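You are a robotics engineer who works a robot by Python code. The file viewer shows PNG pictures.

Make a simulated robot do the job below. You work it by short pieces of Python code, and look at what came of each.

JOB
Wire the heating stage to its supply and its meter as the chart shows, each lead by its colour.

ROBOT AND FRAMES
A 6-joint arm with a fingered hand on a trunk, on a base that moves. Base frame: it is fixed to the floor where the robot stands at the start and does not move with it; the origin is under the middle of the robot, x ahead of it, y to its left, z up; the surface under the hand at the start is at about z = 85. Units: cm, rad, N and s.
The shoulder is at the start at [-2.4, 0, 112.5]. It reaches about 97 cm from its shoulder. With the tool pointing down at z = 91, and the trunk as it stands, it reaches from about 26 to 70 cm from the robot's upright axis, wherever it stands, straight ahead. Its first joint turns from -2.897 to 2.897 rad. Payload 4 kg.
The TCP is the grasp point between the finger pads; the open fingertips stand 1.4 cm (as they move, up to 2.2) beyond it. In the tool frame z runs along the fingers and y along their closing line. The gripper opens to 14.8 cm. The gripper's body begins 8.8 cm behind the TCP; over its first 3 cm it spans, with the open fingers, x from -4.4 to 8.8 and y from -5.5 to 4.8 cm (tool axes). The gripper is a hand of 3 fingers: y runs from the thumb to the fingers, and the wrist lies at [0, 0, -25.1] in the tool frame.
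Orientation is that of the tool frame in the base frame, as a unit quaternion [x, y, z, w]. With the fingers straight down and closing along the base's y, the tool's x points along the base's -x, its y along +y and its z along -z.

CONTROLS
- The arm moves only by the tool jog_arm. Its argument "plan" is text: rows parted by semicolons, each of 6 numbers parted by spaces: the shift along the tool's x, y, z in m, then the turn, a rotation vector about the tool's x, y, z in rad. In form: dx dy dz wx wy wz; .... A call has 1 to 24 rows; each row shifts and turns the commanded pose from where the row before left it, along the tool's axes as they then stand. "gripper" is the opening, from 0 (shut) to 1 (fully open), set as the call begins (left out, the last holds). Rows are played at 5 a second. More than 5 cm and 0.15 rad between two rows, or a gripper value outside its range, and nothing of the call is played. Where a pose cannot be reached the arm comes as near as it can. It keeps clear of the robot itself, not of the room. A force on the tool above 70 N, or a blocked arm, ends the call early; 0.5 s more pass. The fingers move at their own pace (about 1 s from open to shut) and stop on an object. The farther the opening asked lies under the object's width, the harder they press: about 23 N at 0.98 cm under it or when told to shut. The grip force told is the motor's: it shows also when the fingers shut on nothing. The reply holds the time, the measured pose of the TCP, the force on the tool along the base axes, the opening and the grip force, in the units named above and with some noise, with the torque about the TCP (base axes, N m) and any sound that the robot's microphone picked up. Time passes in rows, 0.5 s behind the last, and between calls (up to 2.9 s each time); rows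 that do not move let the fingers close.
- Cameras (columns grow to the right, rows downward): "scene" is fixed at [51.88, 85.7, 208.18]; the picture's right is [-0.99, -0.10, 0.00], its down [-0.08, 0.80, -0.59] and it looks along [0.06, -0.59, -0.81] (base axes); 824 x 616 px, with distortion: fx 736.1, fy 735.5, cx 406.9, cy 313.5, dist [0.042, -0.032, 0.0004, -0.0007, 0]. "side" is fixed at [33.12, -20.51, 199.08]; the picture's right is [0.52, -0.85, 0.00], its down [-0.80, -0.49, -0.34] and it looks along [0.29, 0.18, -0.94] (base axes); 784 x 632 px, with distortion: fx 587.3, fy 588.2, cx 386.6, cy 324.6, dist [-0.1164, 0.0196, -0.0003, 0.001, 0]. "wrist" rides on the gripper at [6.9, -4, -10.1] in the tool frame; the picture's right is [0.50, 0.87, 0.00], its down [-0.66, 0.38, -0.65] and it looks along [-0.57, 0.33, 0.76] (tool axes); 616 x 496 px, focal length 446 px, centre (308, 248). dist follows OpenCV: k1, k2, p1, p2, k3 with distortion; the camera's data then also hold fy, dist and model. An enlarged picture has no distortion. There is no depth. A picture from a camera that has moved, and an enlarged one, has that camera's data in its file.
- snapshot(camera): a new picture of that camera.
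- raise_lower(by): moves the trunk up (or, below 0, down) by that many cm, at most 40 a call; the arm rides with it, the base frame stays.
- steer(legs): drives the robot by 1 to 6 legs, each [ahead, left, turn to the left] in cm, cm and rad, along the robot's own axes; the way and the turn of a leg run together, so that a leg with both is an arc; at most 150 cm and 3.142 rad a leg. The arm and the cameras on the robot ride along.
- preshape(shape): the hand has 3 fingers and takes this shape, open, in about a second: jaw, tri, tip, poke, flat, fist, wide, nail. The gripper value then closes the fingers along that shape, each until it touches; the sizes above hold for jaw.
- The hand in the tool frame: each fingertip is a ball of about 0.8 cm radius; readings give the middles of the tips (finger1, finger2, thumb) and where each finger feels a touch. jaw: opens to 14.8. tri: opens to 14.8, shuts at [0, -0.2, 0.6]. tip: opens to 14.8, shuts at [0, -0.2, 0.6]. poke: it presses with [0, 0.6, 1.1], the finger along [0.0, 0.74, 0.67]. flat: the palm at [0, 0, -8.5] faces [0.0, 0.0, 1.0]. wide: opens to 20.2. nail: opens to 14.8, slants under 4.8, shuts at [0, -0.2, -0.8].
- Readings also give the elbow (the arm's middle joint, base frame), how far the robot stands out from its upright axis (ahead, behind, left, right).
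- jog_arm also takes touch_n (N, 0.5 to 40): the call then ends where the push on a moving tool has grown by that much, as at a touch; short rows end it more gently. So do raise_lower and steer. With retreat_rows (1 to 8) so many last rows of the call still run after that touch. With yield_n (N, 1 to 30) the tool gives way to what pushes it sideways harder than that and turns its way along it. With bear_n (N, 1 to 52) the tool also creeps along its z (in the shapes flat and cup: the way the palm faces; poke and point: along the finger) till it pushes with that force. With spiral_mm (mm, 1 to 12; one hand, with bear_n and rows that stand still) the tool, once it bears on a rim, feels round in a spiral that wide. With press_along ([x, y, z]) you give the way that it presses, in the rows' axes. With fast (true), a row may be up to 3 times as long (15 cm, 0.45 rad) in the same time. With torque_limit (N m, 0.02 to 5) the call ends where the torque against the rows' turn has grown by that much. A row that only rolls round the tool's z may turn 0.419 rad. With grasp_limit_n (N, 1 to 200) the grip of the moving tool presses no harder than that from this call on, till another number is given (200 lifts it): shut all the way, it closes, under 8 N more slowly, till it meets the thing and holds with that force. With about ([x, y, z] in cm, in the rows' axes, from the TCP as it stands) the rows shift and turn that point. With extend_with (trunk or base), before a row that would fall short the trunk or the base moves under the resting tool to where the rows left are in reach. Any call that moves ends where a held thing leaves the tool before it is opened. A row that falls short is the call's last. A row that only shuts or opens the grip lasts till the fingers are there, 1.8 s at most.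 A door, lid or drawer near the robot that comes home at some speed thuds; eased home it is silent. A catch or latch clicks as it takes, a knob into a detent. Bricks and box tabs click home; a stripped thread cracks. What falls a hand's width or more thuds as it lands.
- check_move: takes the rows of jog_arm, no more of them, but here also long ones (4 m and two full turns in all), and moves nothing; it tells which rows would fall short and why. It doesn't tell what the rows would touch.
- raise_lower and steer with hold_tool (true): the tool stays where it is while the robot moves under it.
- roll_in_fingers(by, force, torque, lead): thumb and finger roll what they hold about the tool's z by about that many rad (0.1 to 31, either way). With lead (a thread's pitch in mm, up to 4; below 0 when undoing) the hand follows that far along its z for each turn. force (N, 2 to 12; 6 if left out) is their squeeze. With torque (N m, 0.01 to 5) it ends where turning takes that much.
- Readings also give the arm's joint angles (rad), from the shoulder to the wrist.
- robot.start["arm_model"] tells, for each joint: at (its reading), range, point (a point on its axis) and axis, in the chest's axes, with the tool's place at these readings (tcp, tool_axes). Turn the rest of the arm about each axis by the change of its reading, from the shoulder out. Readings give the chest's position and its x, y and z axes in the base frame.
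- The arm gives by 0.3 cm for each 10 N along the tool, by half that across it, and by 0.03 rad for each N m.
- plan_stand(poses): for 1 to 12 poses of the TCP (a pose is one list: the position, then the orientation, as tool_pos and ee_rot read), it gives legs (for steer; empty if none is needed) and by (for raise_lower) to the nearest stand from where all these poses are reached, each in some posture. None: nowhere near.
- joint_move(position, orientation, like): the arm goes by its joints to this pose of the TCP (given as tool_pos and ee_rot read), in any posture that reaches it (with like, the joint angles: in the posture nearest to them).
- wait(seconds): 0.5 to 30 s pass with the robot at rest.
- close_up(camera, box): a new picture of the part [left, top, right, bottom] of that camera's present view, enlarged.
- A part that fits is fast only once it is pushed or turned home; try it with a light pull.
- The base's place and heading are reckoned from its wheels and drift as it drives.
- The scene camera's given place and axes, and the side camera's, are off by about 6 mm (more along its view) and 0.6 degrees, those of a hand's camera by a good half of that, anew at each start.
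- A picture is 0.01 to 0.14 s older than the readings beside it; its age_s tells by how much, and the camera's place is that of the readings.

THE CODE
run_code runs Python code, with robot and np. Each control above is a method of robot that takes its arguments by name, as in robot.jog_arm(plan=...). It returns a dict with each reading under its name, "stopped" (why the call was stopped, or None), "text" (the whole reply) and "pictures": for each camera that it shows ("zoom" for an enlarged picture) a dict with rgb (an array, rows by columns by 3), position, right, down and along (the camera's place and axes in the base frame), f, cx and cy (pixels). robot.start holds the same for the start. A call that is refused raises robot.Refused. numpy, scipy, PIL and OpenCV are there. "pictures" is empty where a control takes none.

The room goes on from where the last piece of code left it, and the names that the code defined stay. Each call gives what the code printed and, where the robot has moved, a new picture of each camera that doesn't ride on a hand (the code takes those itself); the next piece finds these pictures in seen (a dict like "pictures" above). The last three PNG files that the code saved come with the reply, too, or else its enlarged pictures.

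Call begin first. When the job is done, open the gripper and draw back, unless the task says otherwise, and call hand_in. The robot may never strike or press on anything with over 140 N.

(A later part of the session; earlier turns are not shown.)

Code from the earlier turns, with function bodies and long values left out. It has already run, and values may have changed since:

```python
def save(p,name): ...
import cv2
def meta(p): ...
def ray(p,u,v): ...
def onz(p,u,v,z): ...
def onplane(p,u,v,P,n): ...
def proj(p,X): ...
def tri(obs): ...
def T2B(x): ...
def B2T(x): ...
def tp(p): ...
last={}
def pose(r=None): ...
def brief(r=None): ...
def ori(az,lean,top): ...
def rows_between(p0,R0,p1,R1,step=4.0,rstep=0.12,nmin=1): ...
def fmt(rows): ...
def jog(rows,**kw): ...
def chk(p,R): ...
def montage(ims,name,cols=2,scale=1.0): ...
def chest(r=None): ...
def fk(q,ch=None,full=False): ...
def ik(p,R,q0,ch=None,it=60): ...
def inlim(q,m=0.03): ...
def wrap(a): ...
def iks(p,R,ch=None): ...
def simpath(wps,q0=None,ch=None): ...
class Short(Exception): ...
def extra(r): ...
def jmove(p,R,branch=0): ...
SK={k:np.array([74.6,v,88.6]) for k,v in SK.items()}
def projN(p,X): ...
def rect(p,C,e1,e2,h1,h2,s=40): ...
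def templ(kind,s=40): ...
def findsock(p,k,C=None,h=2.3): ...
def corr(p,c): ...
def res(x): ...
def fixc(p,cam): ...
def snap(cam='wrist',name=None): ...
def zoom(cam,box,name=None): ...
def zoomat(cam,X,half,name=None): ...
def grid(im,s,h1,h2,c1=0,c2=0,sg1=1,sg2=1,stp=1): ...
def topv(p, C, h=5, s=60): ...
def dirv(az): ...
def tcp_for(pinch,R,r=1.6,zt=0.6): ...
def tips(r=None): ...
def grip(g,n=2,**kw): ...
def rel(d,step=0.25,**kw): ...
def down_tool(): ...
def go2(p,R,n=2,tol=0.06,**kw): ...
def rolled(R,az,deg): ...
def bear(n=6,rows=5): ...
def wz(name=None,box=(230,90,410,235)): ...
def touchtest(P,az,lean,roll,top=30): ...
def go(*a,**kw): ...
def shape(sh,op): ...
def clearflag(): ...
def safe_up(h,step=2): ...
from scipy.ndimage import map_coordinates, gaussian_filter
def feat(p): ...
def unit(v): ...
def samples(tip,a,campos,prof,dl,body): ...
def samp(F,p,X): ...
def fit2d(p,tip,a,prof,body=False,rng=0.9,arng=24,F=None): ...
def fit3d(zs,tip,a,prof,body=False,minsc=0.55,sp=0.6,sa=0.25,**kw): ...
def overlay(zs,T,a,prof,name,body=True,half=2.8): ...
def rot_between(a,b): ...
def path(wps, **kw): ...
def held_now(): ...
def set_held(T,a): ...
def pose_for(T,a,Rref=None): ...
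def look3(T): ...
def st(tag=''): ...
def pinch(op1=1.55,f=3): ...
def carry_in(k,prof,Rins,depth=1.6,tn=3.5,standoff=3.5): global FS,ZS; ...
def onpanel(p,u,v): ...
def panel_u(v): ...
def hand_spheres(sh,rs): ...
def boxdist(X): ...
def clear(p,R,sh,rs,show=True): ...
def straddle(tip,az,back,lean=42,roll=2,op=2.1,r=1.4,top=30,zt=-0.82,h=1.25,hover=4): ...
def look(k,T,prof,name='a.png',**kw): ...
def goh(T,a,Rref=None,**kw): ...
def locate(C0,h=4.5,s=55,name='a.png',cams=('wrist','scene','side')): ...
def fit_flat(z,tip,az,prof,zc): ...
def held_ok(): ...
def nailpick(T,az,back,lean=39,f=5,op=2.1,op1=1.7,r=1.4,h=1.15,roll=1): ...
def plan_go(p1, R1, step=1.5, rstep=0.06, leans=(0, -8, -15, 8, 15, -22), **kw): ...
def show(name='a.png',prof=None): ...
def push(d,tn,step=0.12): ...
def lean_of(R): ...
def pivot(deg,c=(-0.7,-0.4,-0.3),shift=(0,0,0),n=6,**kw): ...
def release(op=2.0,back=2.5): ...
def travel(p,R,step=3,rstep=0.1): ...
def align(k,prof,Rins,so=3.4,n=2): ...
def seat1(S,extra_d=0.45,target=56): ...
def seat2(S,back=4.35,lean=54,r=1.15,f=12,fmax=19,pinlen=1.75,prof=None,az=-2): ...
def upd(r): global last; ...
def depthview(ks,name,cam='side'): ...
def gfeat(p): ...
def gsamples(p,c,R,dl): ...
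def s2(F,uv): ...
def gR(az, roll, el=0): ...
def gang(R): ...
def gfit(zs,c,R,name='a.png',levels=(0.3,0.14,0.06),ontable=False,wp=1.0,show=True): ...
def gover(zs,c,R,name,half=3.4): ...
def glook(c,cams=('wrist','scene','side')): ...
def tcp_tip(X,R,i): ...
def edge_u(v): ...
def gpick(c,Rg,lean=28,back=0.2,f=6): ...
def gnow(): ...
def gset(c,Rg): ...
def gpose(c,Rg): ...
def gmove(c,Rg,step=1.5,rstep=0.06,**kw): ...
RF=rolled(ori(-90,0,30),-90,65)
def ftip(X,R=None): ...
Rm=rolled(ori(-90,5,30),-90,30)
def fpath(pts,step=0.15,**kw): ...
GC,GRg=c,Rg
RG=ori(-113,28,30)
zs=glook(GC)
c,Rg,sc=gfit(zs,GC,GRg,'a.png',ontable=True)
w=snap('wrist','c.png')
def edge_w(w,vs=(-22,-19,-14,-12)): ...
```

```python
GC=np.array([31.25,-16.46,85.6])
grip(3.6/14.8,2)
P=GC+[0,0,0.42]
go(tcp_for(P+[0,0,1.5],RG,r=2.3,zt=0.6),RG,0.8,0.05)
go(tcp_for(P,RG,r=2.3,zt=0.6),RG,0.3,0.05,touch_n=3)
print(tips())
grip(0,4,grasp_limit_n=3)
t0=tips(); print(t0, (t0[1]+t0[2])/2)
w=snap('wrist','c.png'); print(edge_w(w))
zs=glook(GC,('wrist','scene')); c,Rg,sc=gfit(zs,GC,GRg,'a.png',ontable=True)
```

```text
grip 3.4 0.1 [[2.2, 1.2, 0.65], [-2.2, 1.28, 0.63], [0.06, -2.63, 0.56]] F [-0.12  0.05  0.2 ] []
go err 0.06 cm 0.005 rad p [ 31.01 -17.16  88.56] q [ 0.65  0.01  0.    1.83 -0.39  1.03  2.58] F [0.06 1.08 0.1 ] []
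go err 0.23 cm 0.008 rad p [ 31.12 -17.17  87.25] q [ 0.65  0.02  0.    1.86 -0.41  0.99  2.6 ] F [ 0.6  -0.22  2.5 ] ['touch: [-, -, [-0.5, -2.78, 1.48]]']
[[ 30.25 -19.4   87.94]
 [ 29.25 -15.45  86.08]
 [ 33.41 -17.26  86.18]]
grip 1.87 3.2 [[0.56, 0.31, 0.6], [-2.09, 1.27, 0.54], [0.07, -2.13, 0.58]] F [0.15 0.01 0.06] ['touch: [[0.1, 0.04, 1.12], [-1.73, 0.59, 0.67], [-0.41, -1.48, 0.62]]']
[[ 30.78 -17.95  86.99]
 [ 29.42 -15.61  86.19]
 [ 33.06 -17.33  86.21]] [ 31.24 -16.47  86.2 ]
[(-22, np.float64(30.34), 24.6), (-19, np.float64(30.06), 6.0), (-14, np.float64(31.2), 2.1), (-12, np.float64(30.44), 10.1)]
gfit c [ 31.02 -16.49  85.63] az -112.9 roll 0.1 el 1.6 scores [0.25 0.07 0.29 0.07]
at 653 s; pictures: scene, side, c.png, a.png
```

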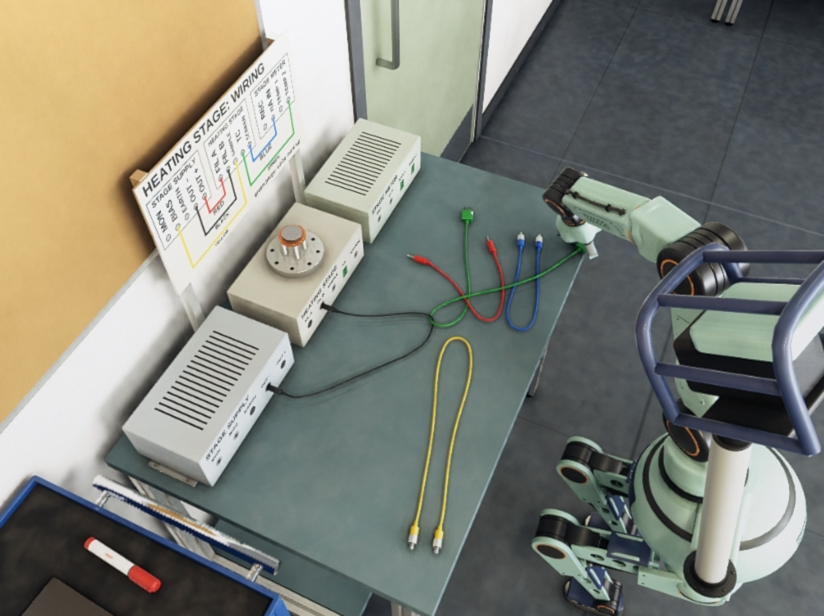

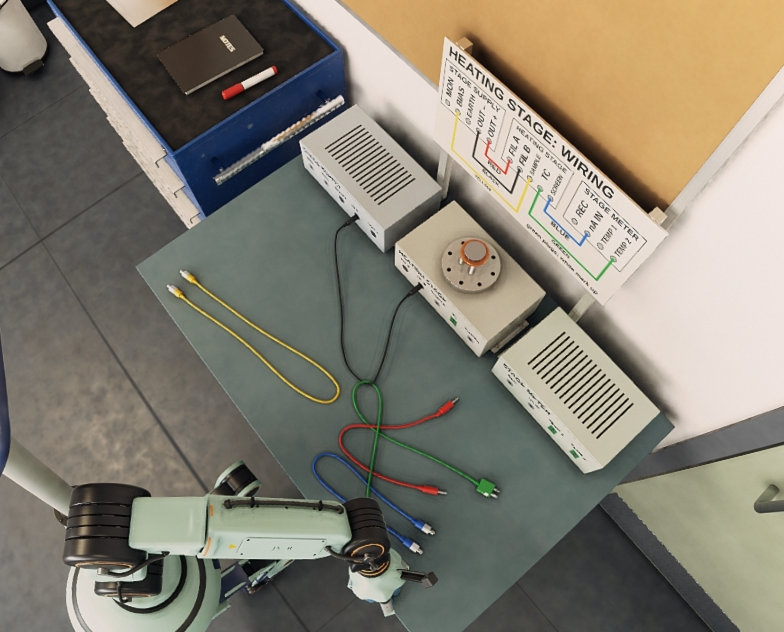

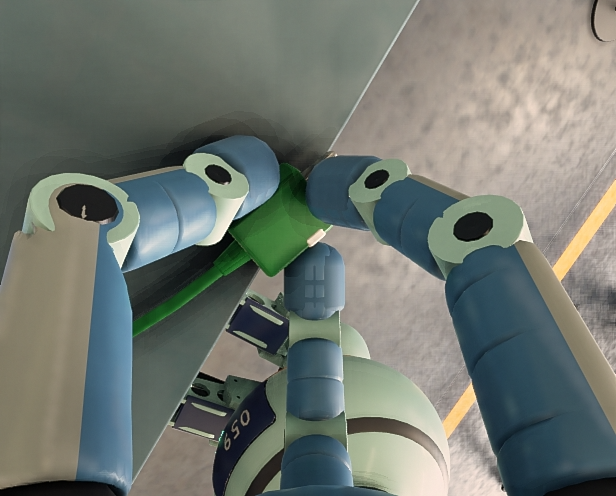

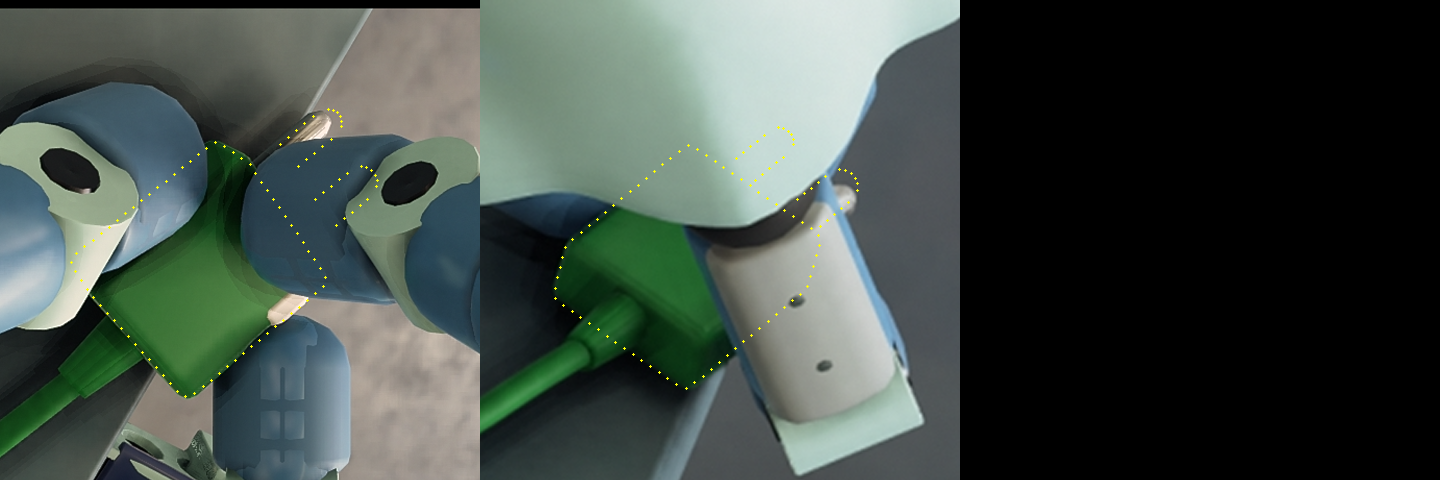

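```python
p,R=pose(); go(p+[-0.5,0,0.05],R,0.12,0.03)
t1=tips(); print((t1[1]+t1[2])/2)
grip(3.6/14.8,3)
p,R=pose(); go(p+[0,0,1.8],R,0.4,0.03); grip(7/14.8,2); go(p+[-0.5,0,5],R,0.8,0.03)
w=snap('wrist','c.png'); print(edge_w(w))
zs=glook(GC,('wrist','scene')); c,Rg,sc=gfit(zs,GC-[0.6,0,0],GRg,'a.png',ontable=True)
```

```text
go err 0.25 cm 0.000 rad p [ 30.42 -17.22  87.1 ] q [ 0.65  0.01  0.    1.88 -0.41  0.98  2.6 ] F [ 0.41 -1.23  1.8 ] ['touch: [[-0.04, -0.04, 1.04], [-1.65, 0.64, 0.59], [-0.29, -1.38, 0.66]]']
[ 30.45 -16.62  86.09]
grip 3.77 0.2 [[2.22, 1.3, 0.63], [-2.22, 1.25, 0.59], [0.0, -2.78, 0.54]] F [-0.21 -0.11  3.19] ['touch: [-, -, [-0.54, -2.98, 1.45]]']
go err 0.27 cm 0.000 rad p [ 30.55 -17.07  88.77] q [ 0.66 -0.01  0.    1.85 -0.39  1.02  2.57] F [-0.06  0.51 -0.7 ] []
grip 6.94 0.0 [[3.66, 2.07, 0.57], [-3.72, 2.04, 0.66], [0.13, -4.31, 0.61]] F [-0.04 -0.16 -0.17] []
go err 0.28 cm 0.000 rad p [ 29.95 -17.36  92.42] q [ 0.69 -0.04  0.    1.79 -0.36  1.1   2.5 ] F [0.47 0.47 0.3 ] []
[(-22, np.float64(30.32), 38.7), (-19, np.float64(30.36), 26.9), (-14, np.float64(30.4), 23.5), (-12, np.float64(30.42), 37.9)]
gfit c [ 30.54 -16.34  85.57] az -116.3 roll 0.1 el 0.9 scores [0.38 0.09 0.6  0.21]
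at 660 s; pictures: scene, side, c.png, a.png
```

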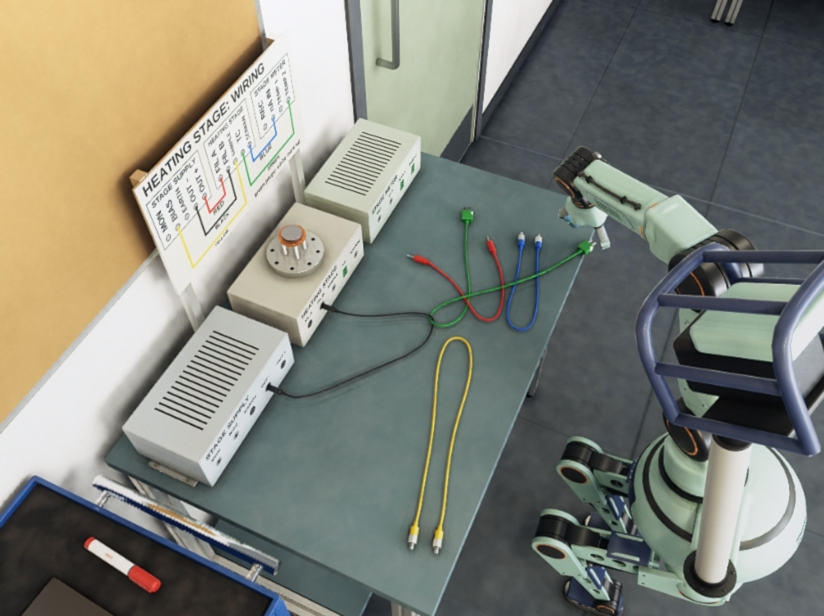

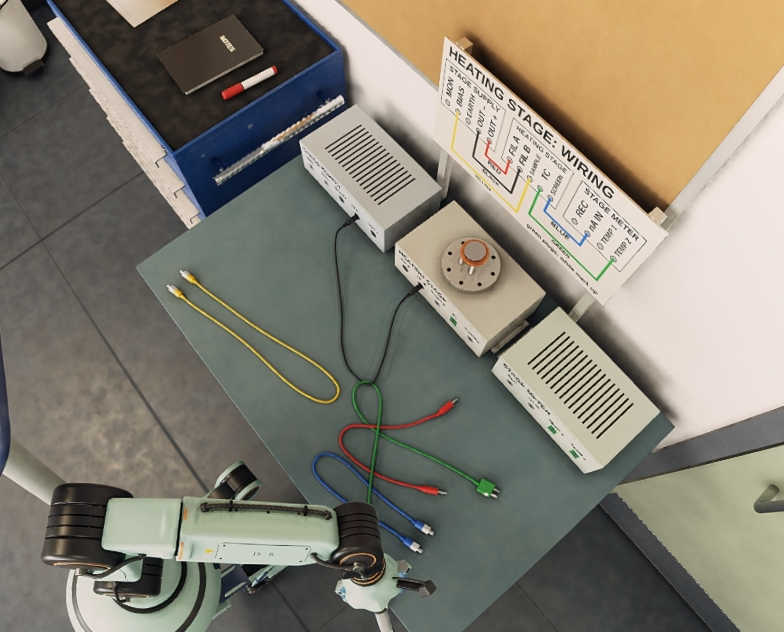

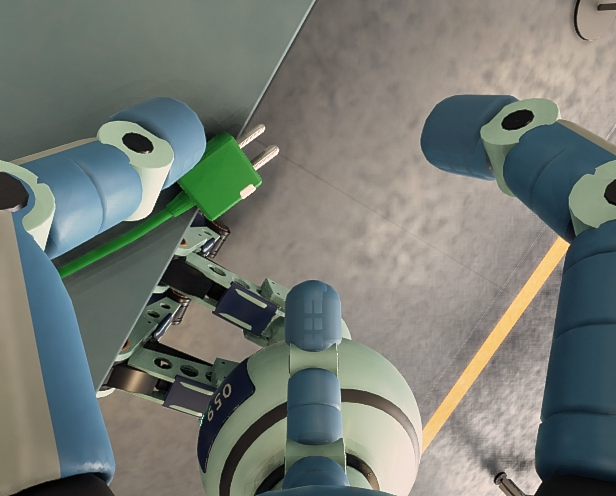

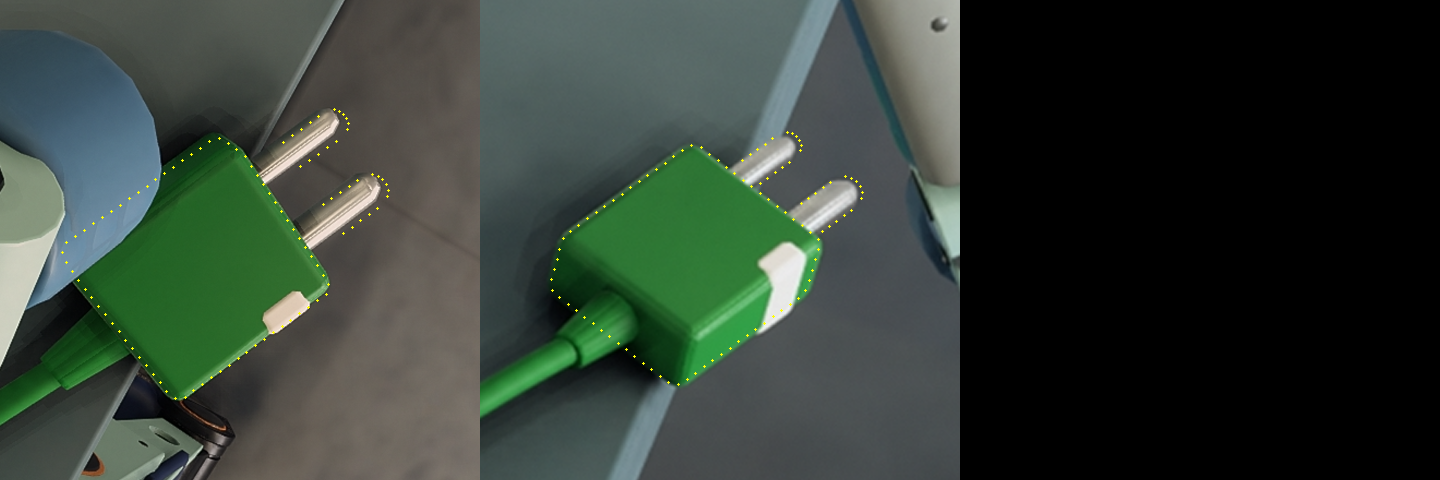

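```python
GC,GRg=c,Rg
tl=np.array([[3.62,2.07,0.57],[-3.68,2.1,0.63],[0,-4.31,0.58]])
def to_flip(v):
    go(ftip([25.5,v,92],Rm),Rm,1.5,0.07)
    go(ftip([25.5,v,88]),RF,1.5,0.07)
    go(ftip([26.5,v,83.8]),RF,1.5,0.07)
    go(ftip([28.6,v,83.7]),RF,0.6,0.03)
    go(ftip([30.1,v,83.7]),RF,0.1,0.03,touch_n=2.0)
    print(last['stopped'],tips()[1],last['force'])
to_flip(-16.1)
zs=glook(GC); montage(zs,'b.png',cols=3,scale=0.7)
```

```text
go err 0.29 cm 0.005 rad p [ 28.45 -17.97  94.44] q [ 1.28 -0.11  0.    1.94  0.8   1.09  1.07] F [ 0.57  0.51 -0.1 ] []
go err 0.29 cm 0.004 rad p [ 26.29 -18.42  91.71] q [1.53 0.1  0.   2.23 1.46 1.41 0.31] F [ 0.1 -0.6 -0.2] []
go err 0.31 cm 0.009 rad p [ 27.48 -18.13  87.09] q [1.47 0.18 0.   2.27 1.52 1.36 0.17] F [-1.07 -0.25  0.4 ] []
go err 0.30 cm 0.004 rad p [ 29.73 -18.38  87.49] q [1.41 0.17 0.   2.26 1.57 1.32 0.21] F [ 0.03 -0.41  0.4 ] []
STOP stopped in row 12: the force on the tool changed by as much as was asked; the commanded pose now lies on the row's line, as far along as the tool got
go err 0.51 cm 0.003 rad p [ 30.58 -18.22  87.39] q [1.39 0.17 0.   2.25 1.58 1.3  0.21] F [-1.2   0.13  0.2 ] ['touch: [-, [-3.93, 1.8, 1.51], -]', "stopped in row 12: the force on the tool changed by as much as was asked; the commanded pose now lies on the row's line, as far along as the tool got"]
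stopped in row 12: the force on the tool changed by as much as was asked; the commanded pose now lies on the row's line, as far along as the tool got [ 29.48 -16.07  83.7 ] [-1.1, 0.5, 0.2]
at 670 s; pictures: scene, side, b.png
```

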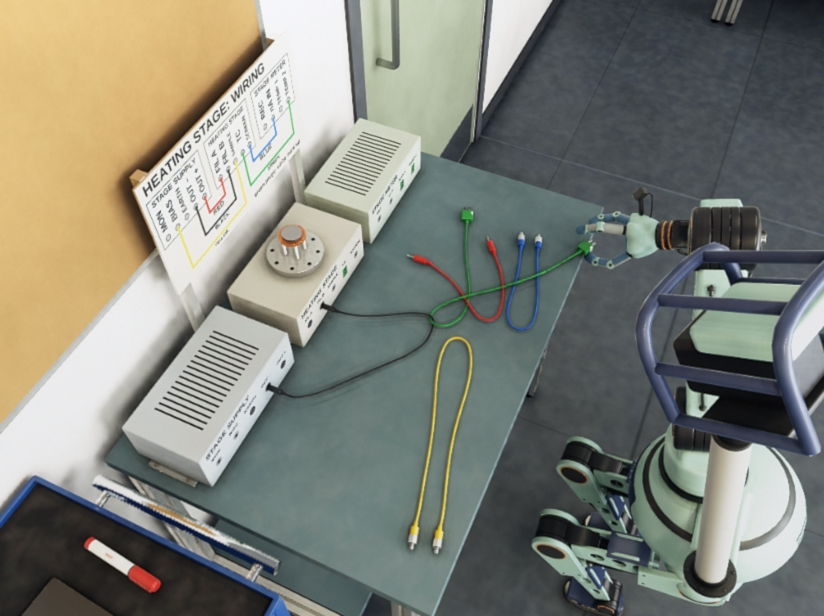

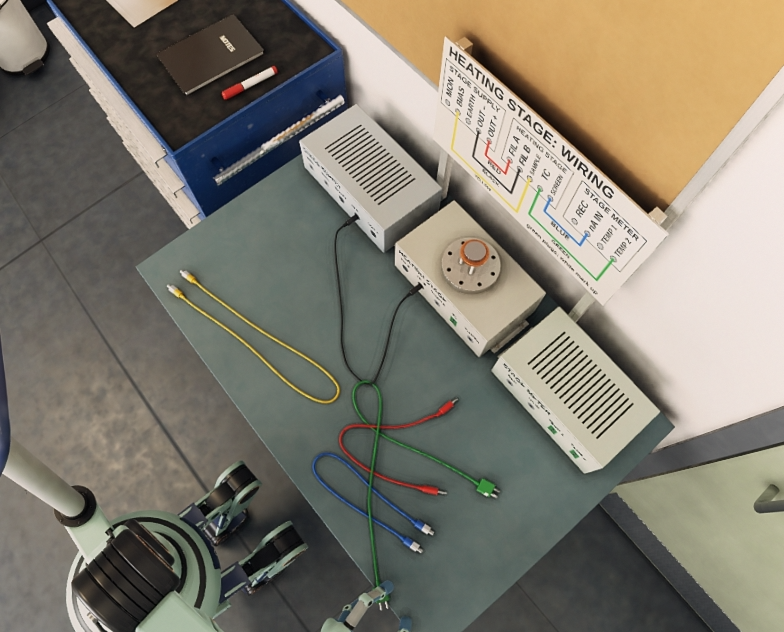

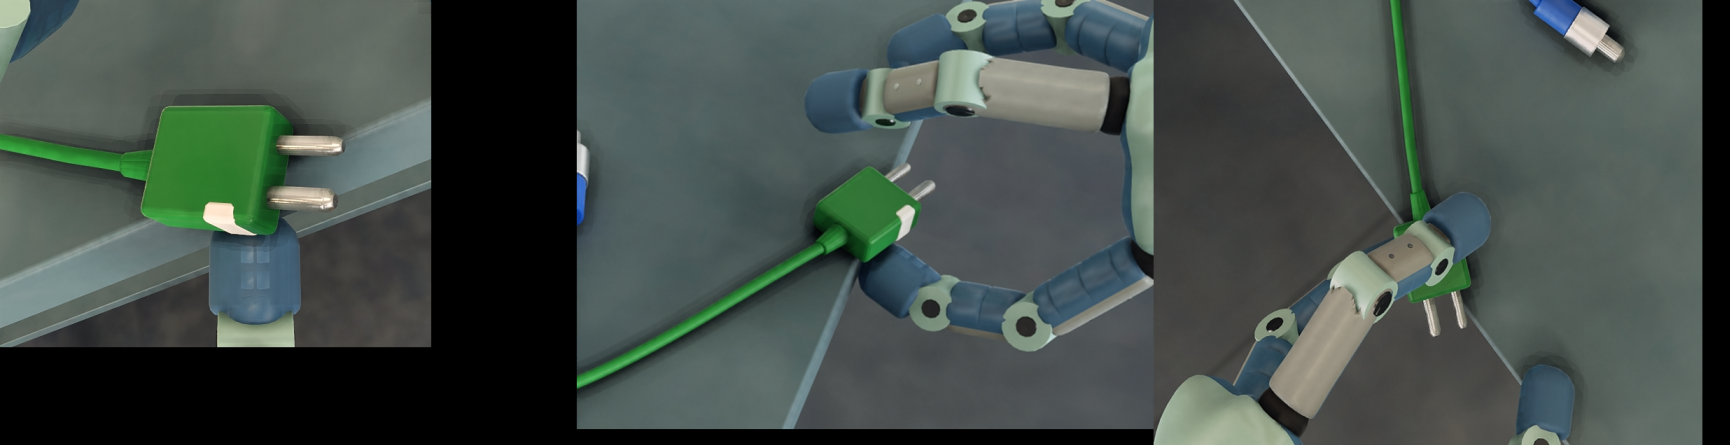

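```python
fpath([(29.42,-16.05,84.0),(29.42,-16.05,85.0),(29.48,-16.05,85.5)])
print(tips()[1],last['force'],extra(last['text']) if 0 else [l for l in last['text'].split('\n') if 'touch' in l])
zs=glook(GC+[0,0,0.5]); montage(zs,'b.png',cols=3,scale=0.7)
```

```text
[ 29.31 -16.12  85.42] [0.6, -0.5, 0.1] []
at 673 s; pictures: scene, side, b.png
```

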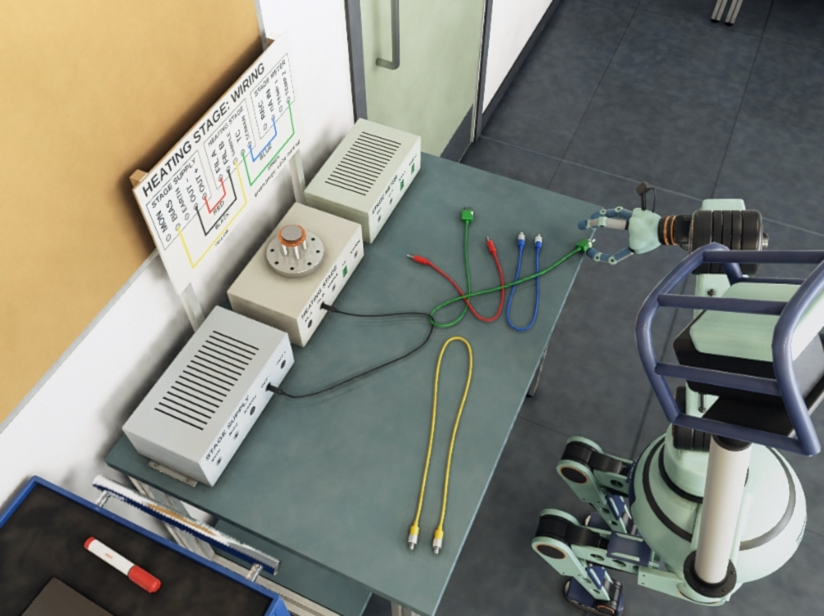

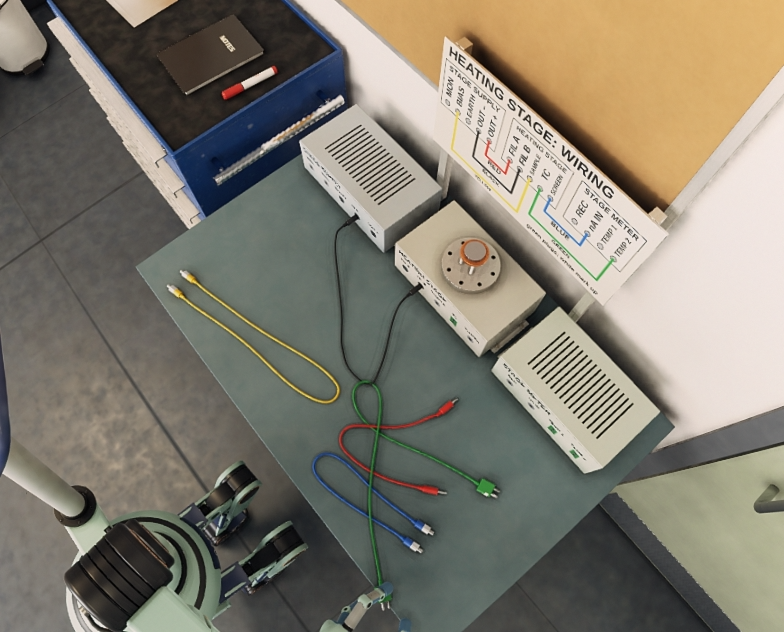

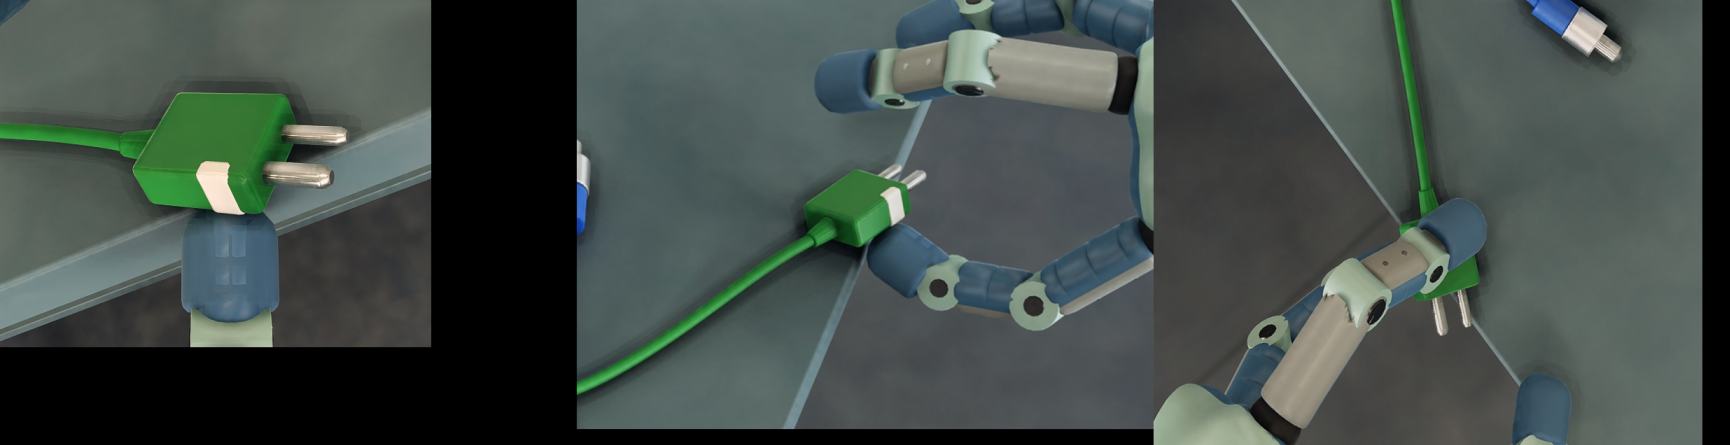

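```python
c,Rg,sc=gfit(zs,GC+[0.3,0,0.45],gR(-113,22,5),'a.png',ontable=True)
print(Rg, Rg.T@(tips()[1]-c))
```

```text
gfit c [ 31.03 -16.44  86.05] az -116.0 roll 27.2 el 2.2 scores [0.5  0.76 0.37 0.13 0.25 0.12]
[[-0.44 -0.79 -0.43]
 [-0.9   0.41  0.17]
 [ 0.04  0.46 -0.89]] [0.44 1.2  1.35]
at 673 s; pictures: a.png
```

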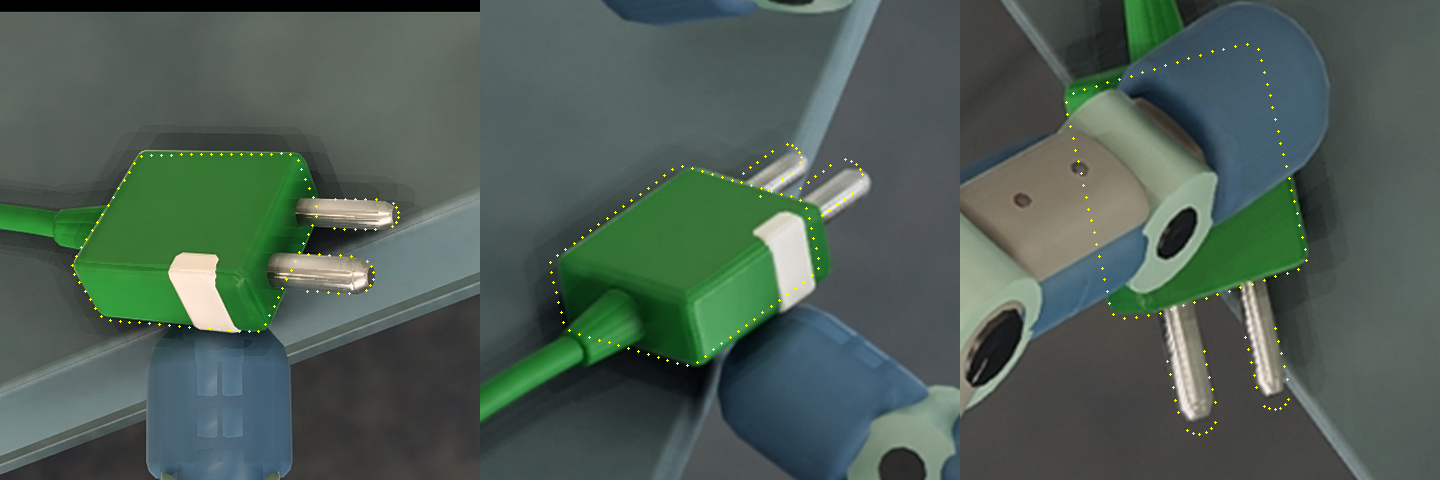

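```python
fpath([(29.55,-16.0,85.7),(29.8,-16.05,86.0),(30.1,-16.2,86.4),(30.42,-16.35,86.75),(30.62,-16.45,86.9)],step=0.12)
print(tips()[1],last['force'],[l for l in last['text'].split('\n') if 'touch' in l])
zs=glook(GC+[1.3,-0.6,0.6]); montage(zs,'b.png',cols=3,scale=0.7)
```

```text
[ 30.69 -16.17  86.93] [-0.5, 0.8, 0.4] []
at 678 s; pictures: scene, side, b.png
```

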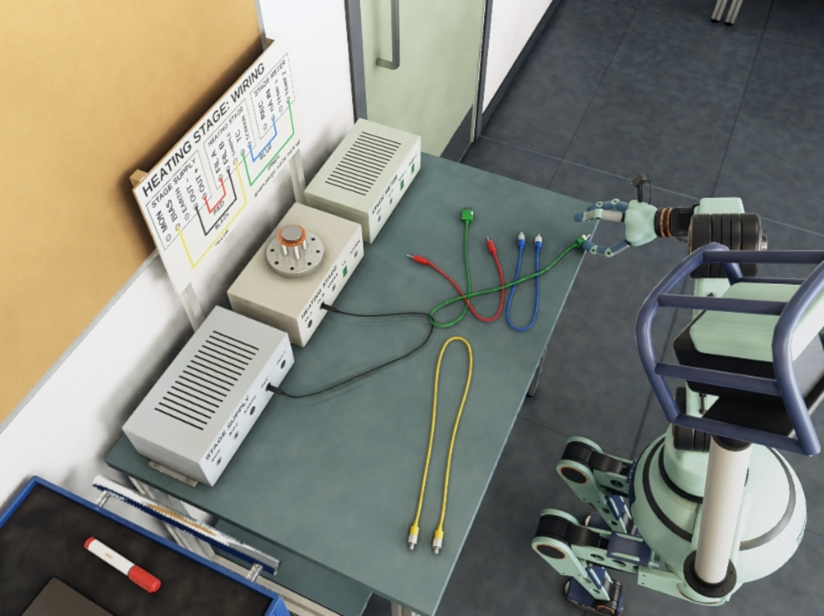

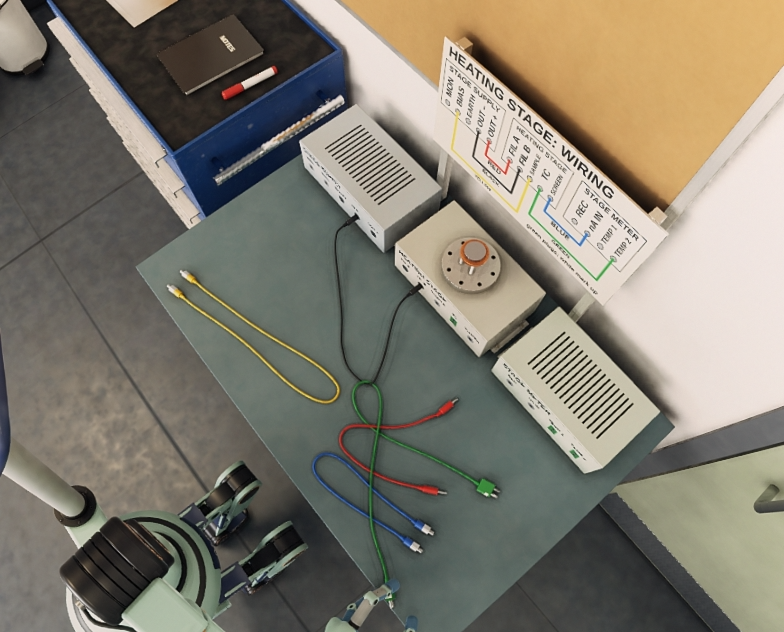

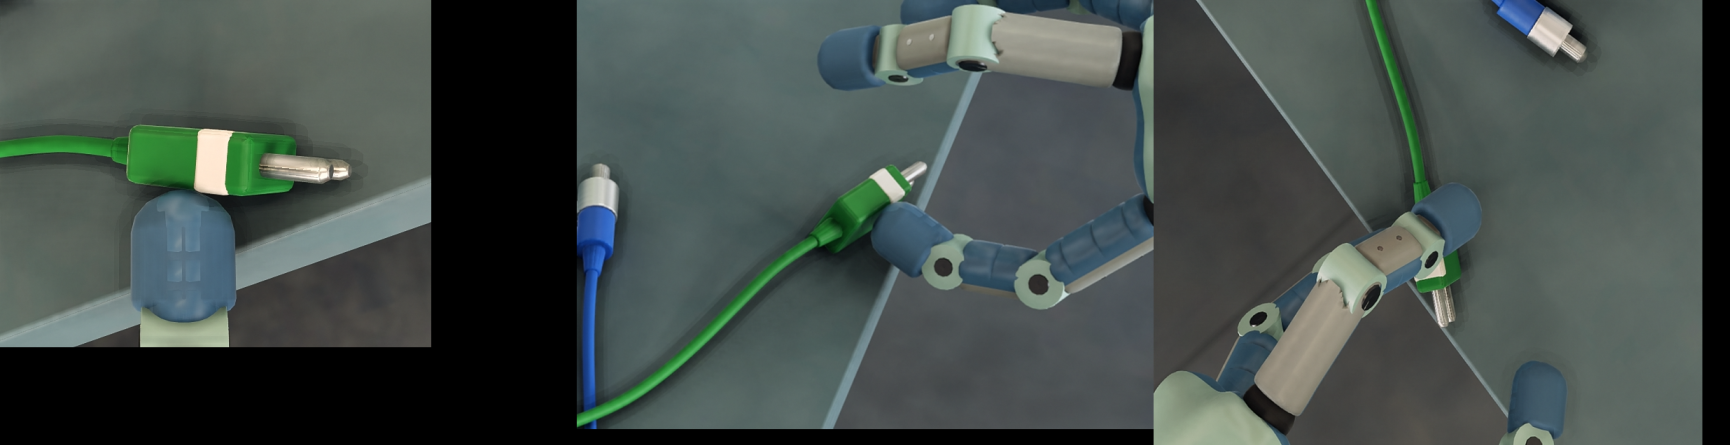

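```python
c,Rg,sc=gfit(zs,np.array([32.0,-17,86.25]),gR(-118,78,0),'a.png',ontable=True)
print(Rg, Rg.T@(tips()[1]-c))
```

```text
gfit c [ 31.97 -16.97  86.46] az -113.0 roll 77.2 el -13.5 scores [0.44 0.66 0.34 0.28 0.05 0.17]
[[-0.38 -0.29 -0.88]
 [-0.9  -0.12  0.43]
 [-0.23  0.95 -0.22]] [-0.34  0.72  1.36]
at 678 s; pictures: a.png
```

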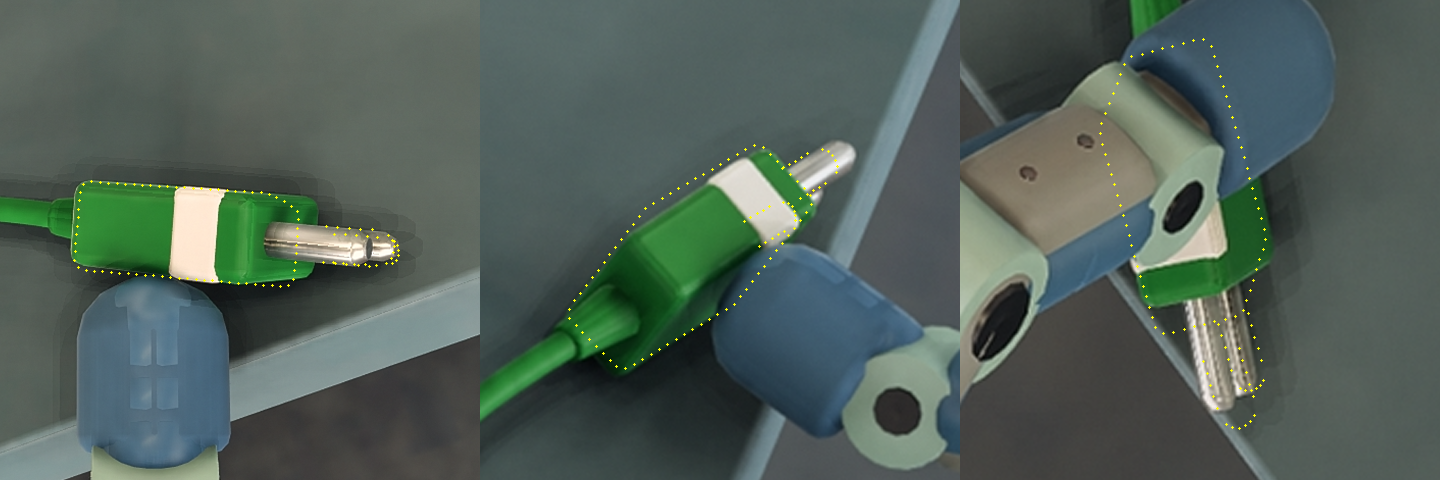

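```python
fpath([(30.8,-16.55,86.95),(31.1,-16.7,86.95)],step=0.1)
print(tips()[1])
zs1=glook(GC+[1.6,-0.8,0.6])
fpath([(30.6,-16.45,86.95)],step=0.1)
print(tips()[1])
zs=glook(GC+[1.6,-0.8,0.6]); montage(zs1+zs,'b.png',cols=3,scale=0.7)
```

```text
[ 30.93 -16.77  87.03]
[ 30.61 -16.51  86.83]
at 681 s; pictures: scene, side, b.png
```

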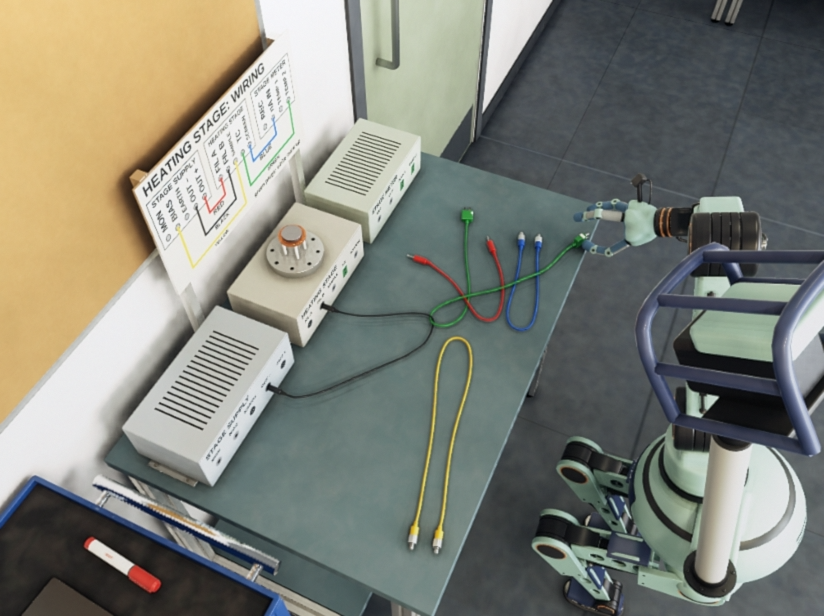

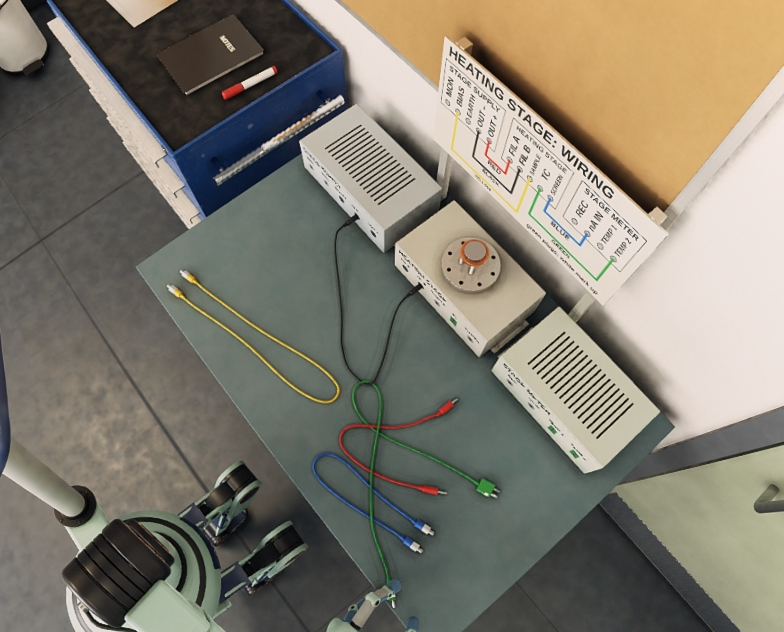

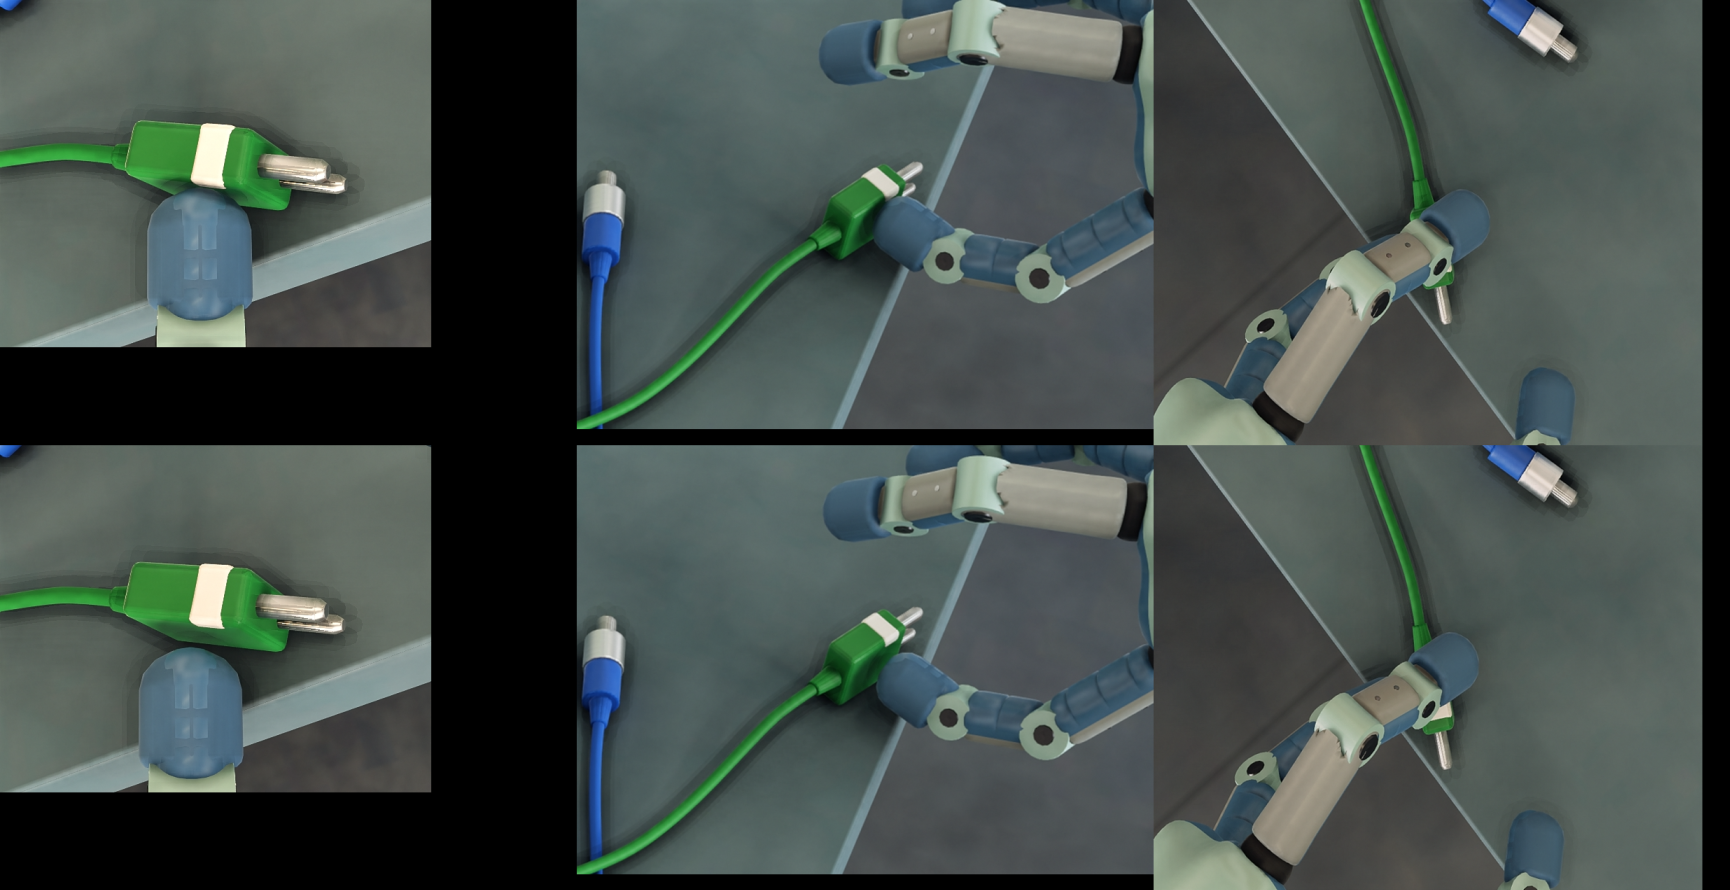

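```python
fpath([(29.0,-16.0,87.3)],step=0.3)
go(ftip([26,-16,90]),RF,0.8,0.05)
GC=np.array([32.3,-17.1,86.2])
zs=glook(GC); c,Rg,sc=gfit(zs,GC,gR(-117,90,0),'a.png',ontable=True)
for lean in (40,45,50,55):
    R=ori(gang(Rg)[0],lean,30); p=tcp_for(c,R,1.6,0.6)
    print(lean,[(np.round(q,2).tolist(),ok) for q,ok in iks(p,R)])
    R=ori(0,lean,30); p=tcp_for(SK['TC']-[3.5,0,0],R,1.6,0.6)
    print('  TC',[(np.round(q,2).tolist(),ok) for q,ok in iks(p,R)])
    p=tcp_for(SK['T2']-[3.5,0,0],R,1.6,0.6)
    print('  T2',[(np.round(q,2).tolist(),ok) for q,ok in iks(p,R)])
```

```text
go err 0.23 cm 0.010 rad p [ 27.18 -18.12  93.48] q [1.53 0.07 0.   2.21 1.45 1.42 0.36] F [ 0.6  -0.22 -0.5 ] []
gfit c [ 32.39 -17.11  86.34] az -118.0 roll 87.2 el 1.5 scores [0.47 0.55 0.09 0.07 0.55 0.48]
40 [([0.51, 0.08, 0.0, 1.84, 2.48, -1.1, -0.2], True), ([0.51, 0.08, 0.0, 1.84, -0.66, 1.1, 2.95], True)]
  TC [([0.07, 0.31, 0.0, 1.36, -3.04, -0.54, -2.22], False), ([0.07, 0.31, 0.0, 1.35, 0.1, 0.54, 0.92], True)]
  T2 [([0.65, 0.79, 0.0, 0.56, -2.54, -1.05, -2.85], True), ([0.65, 0.79, 0.0, 0.56, 0.6, 1.05, 0.3], True)]
45 [([0.47, 0.1, 0.0, 1.86, 2.38, -1.14, -0.1], True), ([0.47, 0.1, 0.0, 1.86, -0.76, 1.14, 3.05], False)]
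  TC [([0.07, 0.28, 0.0, 1.46, -2.99, -0.38, -2.27], False), ([0.07, 0.28, 0.0, 1.46, 0.15, 0.38, 0.87], True)]
  T2 [([0.67, 0.7, 0.0, 0.78, -2.4, -0.89, -3.0], False), ([0.67, 0.7, 0.0, 0.78, 0.74, 0.9, 0.14], True)]
50 [([0.42, 0.12, 0.0, 1.87, 2.29, -1.18, -0.0], True), ([0.42, 0.12, 0.0, 1.87, -0.85, 1.18, 3.14], False)]
  TC [([0.07, 0.25, 0.0, 1.55, -2.87, -0.23, -2.39], False), ([0.07, 0.25, 0.0, 1.55, 0.27, 0.23, 0.75], True)]
  T2 [([0.68, 0.65, 0.0, 0.93, -2.23, -0.79, 3.11], False), ([0.68, 0.65, 0.0, 0.92, 0.91, 0.79, -0.03], True)]
55 [([0.39, 0.14, 0.0, 1.89, 2.21, -1.23, 0.08], True), ([0.39, 0.14, 0.0, 1.89, -0.94, 1.23, -3.06], False)]
  TC [([0.07, 0.23, 0.0, 1.63, -2.4, -0.1, -2.85], True), ([0.07, 0.23, 0.0, 1.63, 0.74, 0.1, 0.29], True)]
  T2 [([0.69, 0.62, 0.0, 1.04, -2.03, -0.72, 2.92], True), ([0.69, 0.62, 0.0, 1.04, 1.11, 0.72, -0.23], True)]
at 684 s; pictures: scene, side, a.png
```

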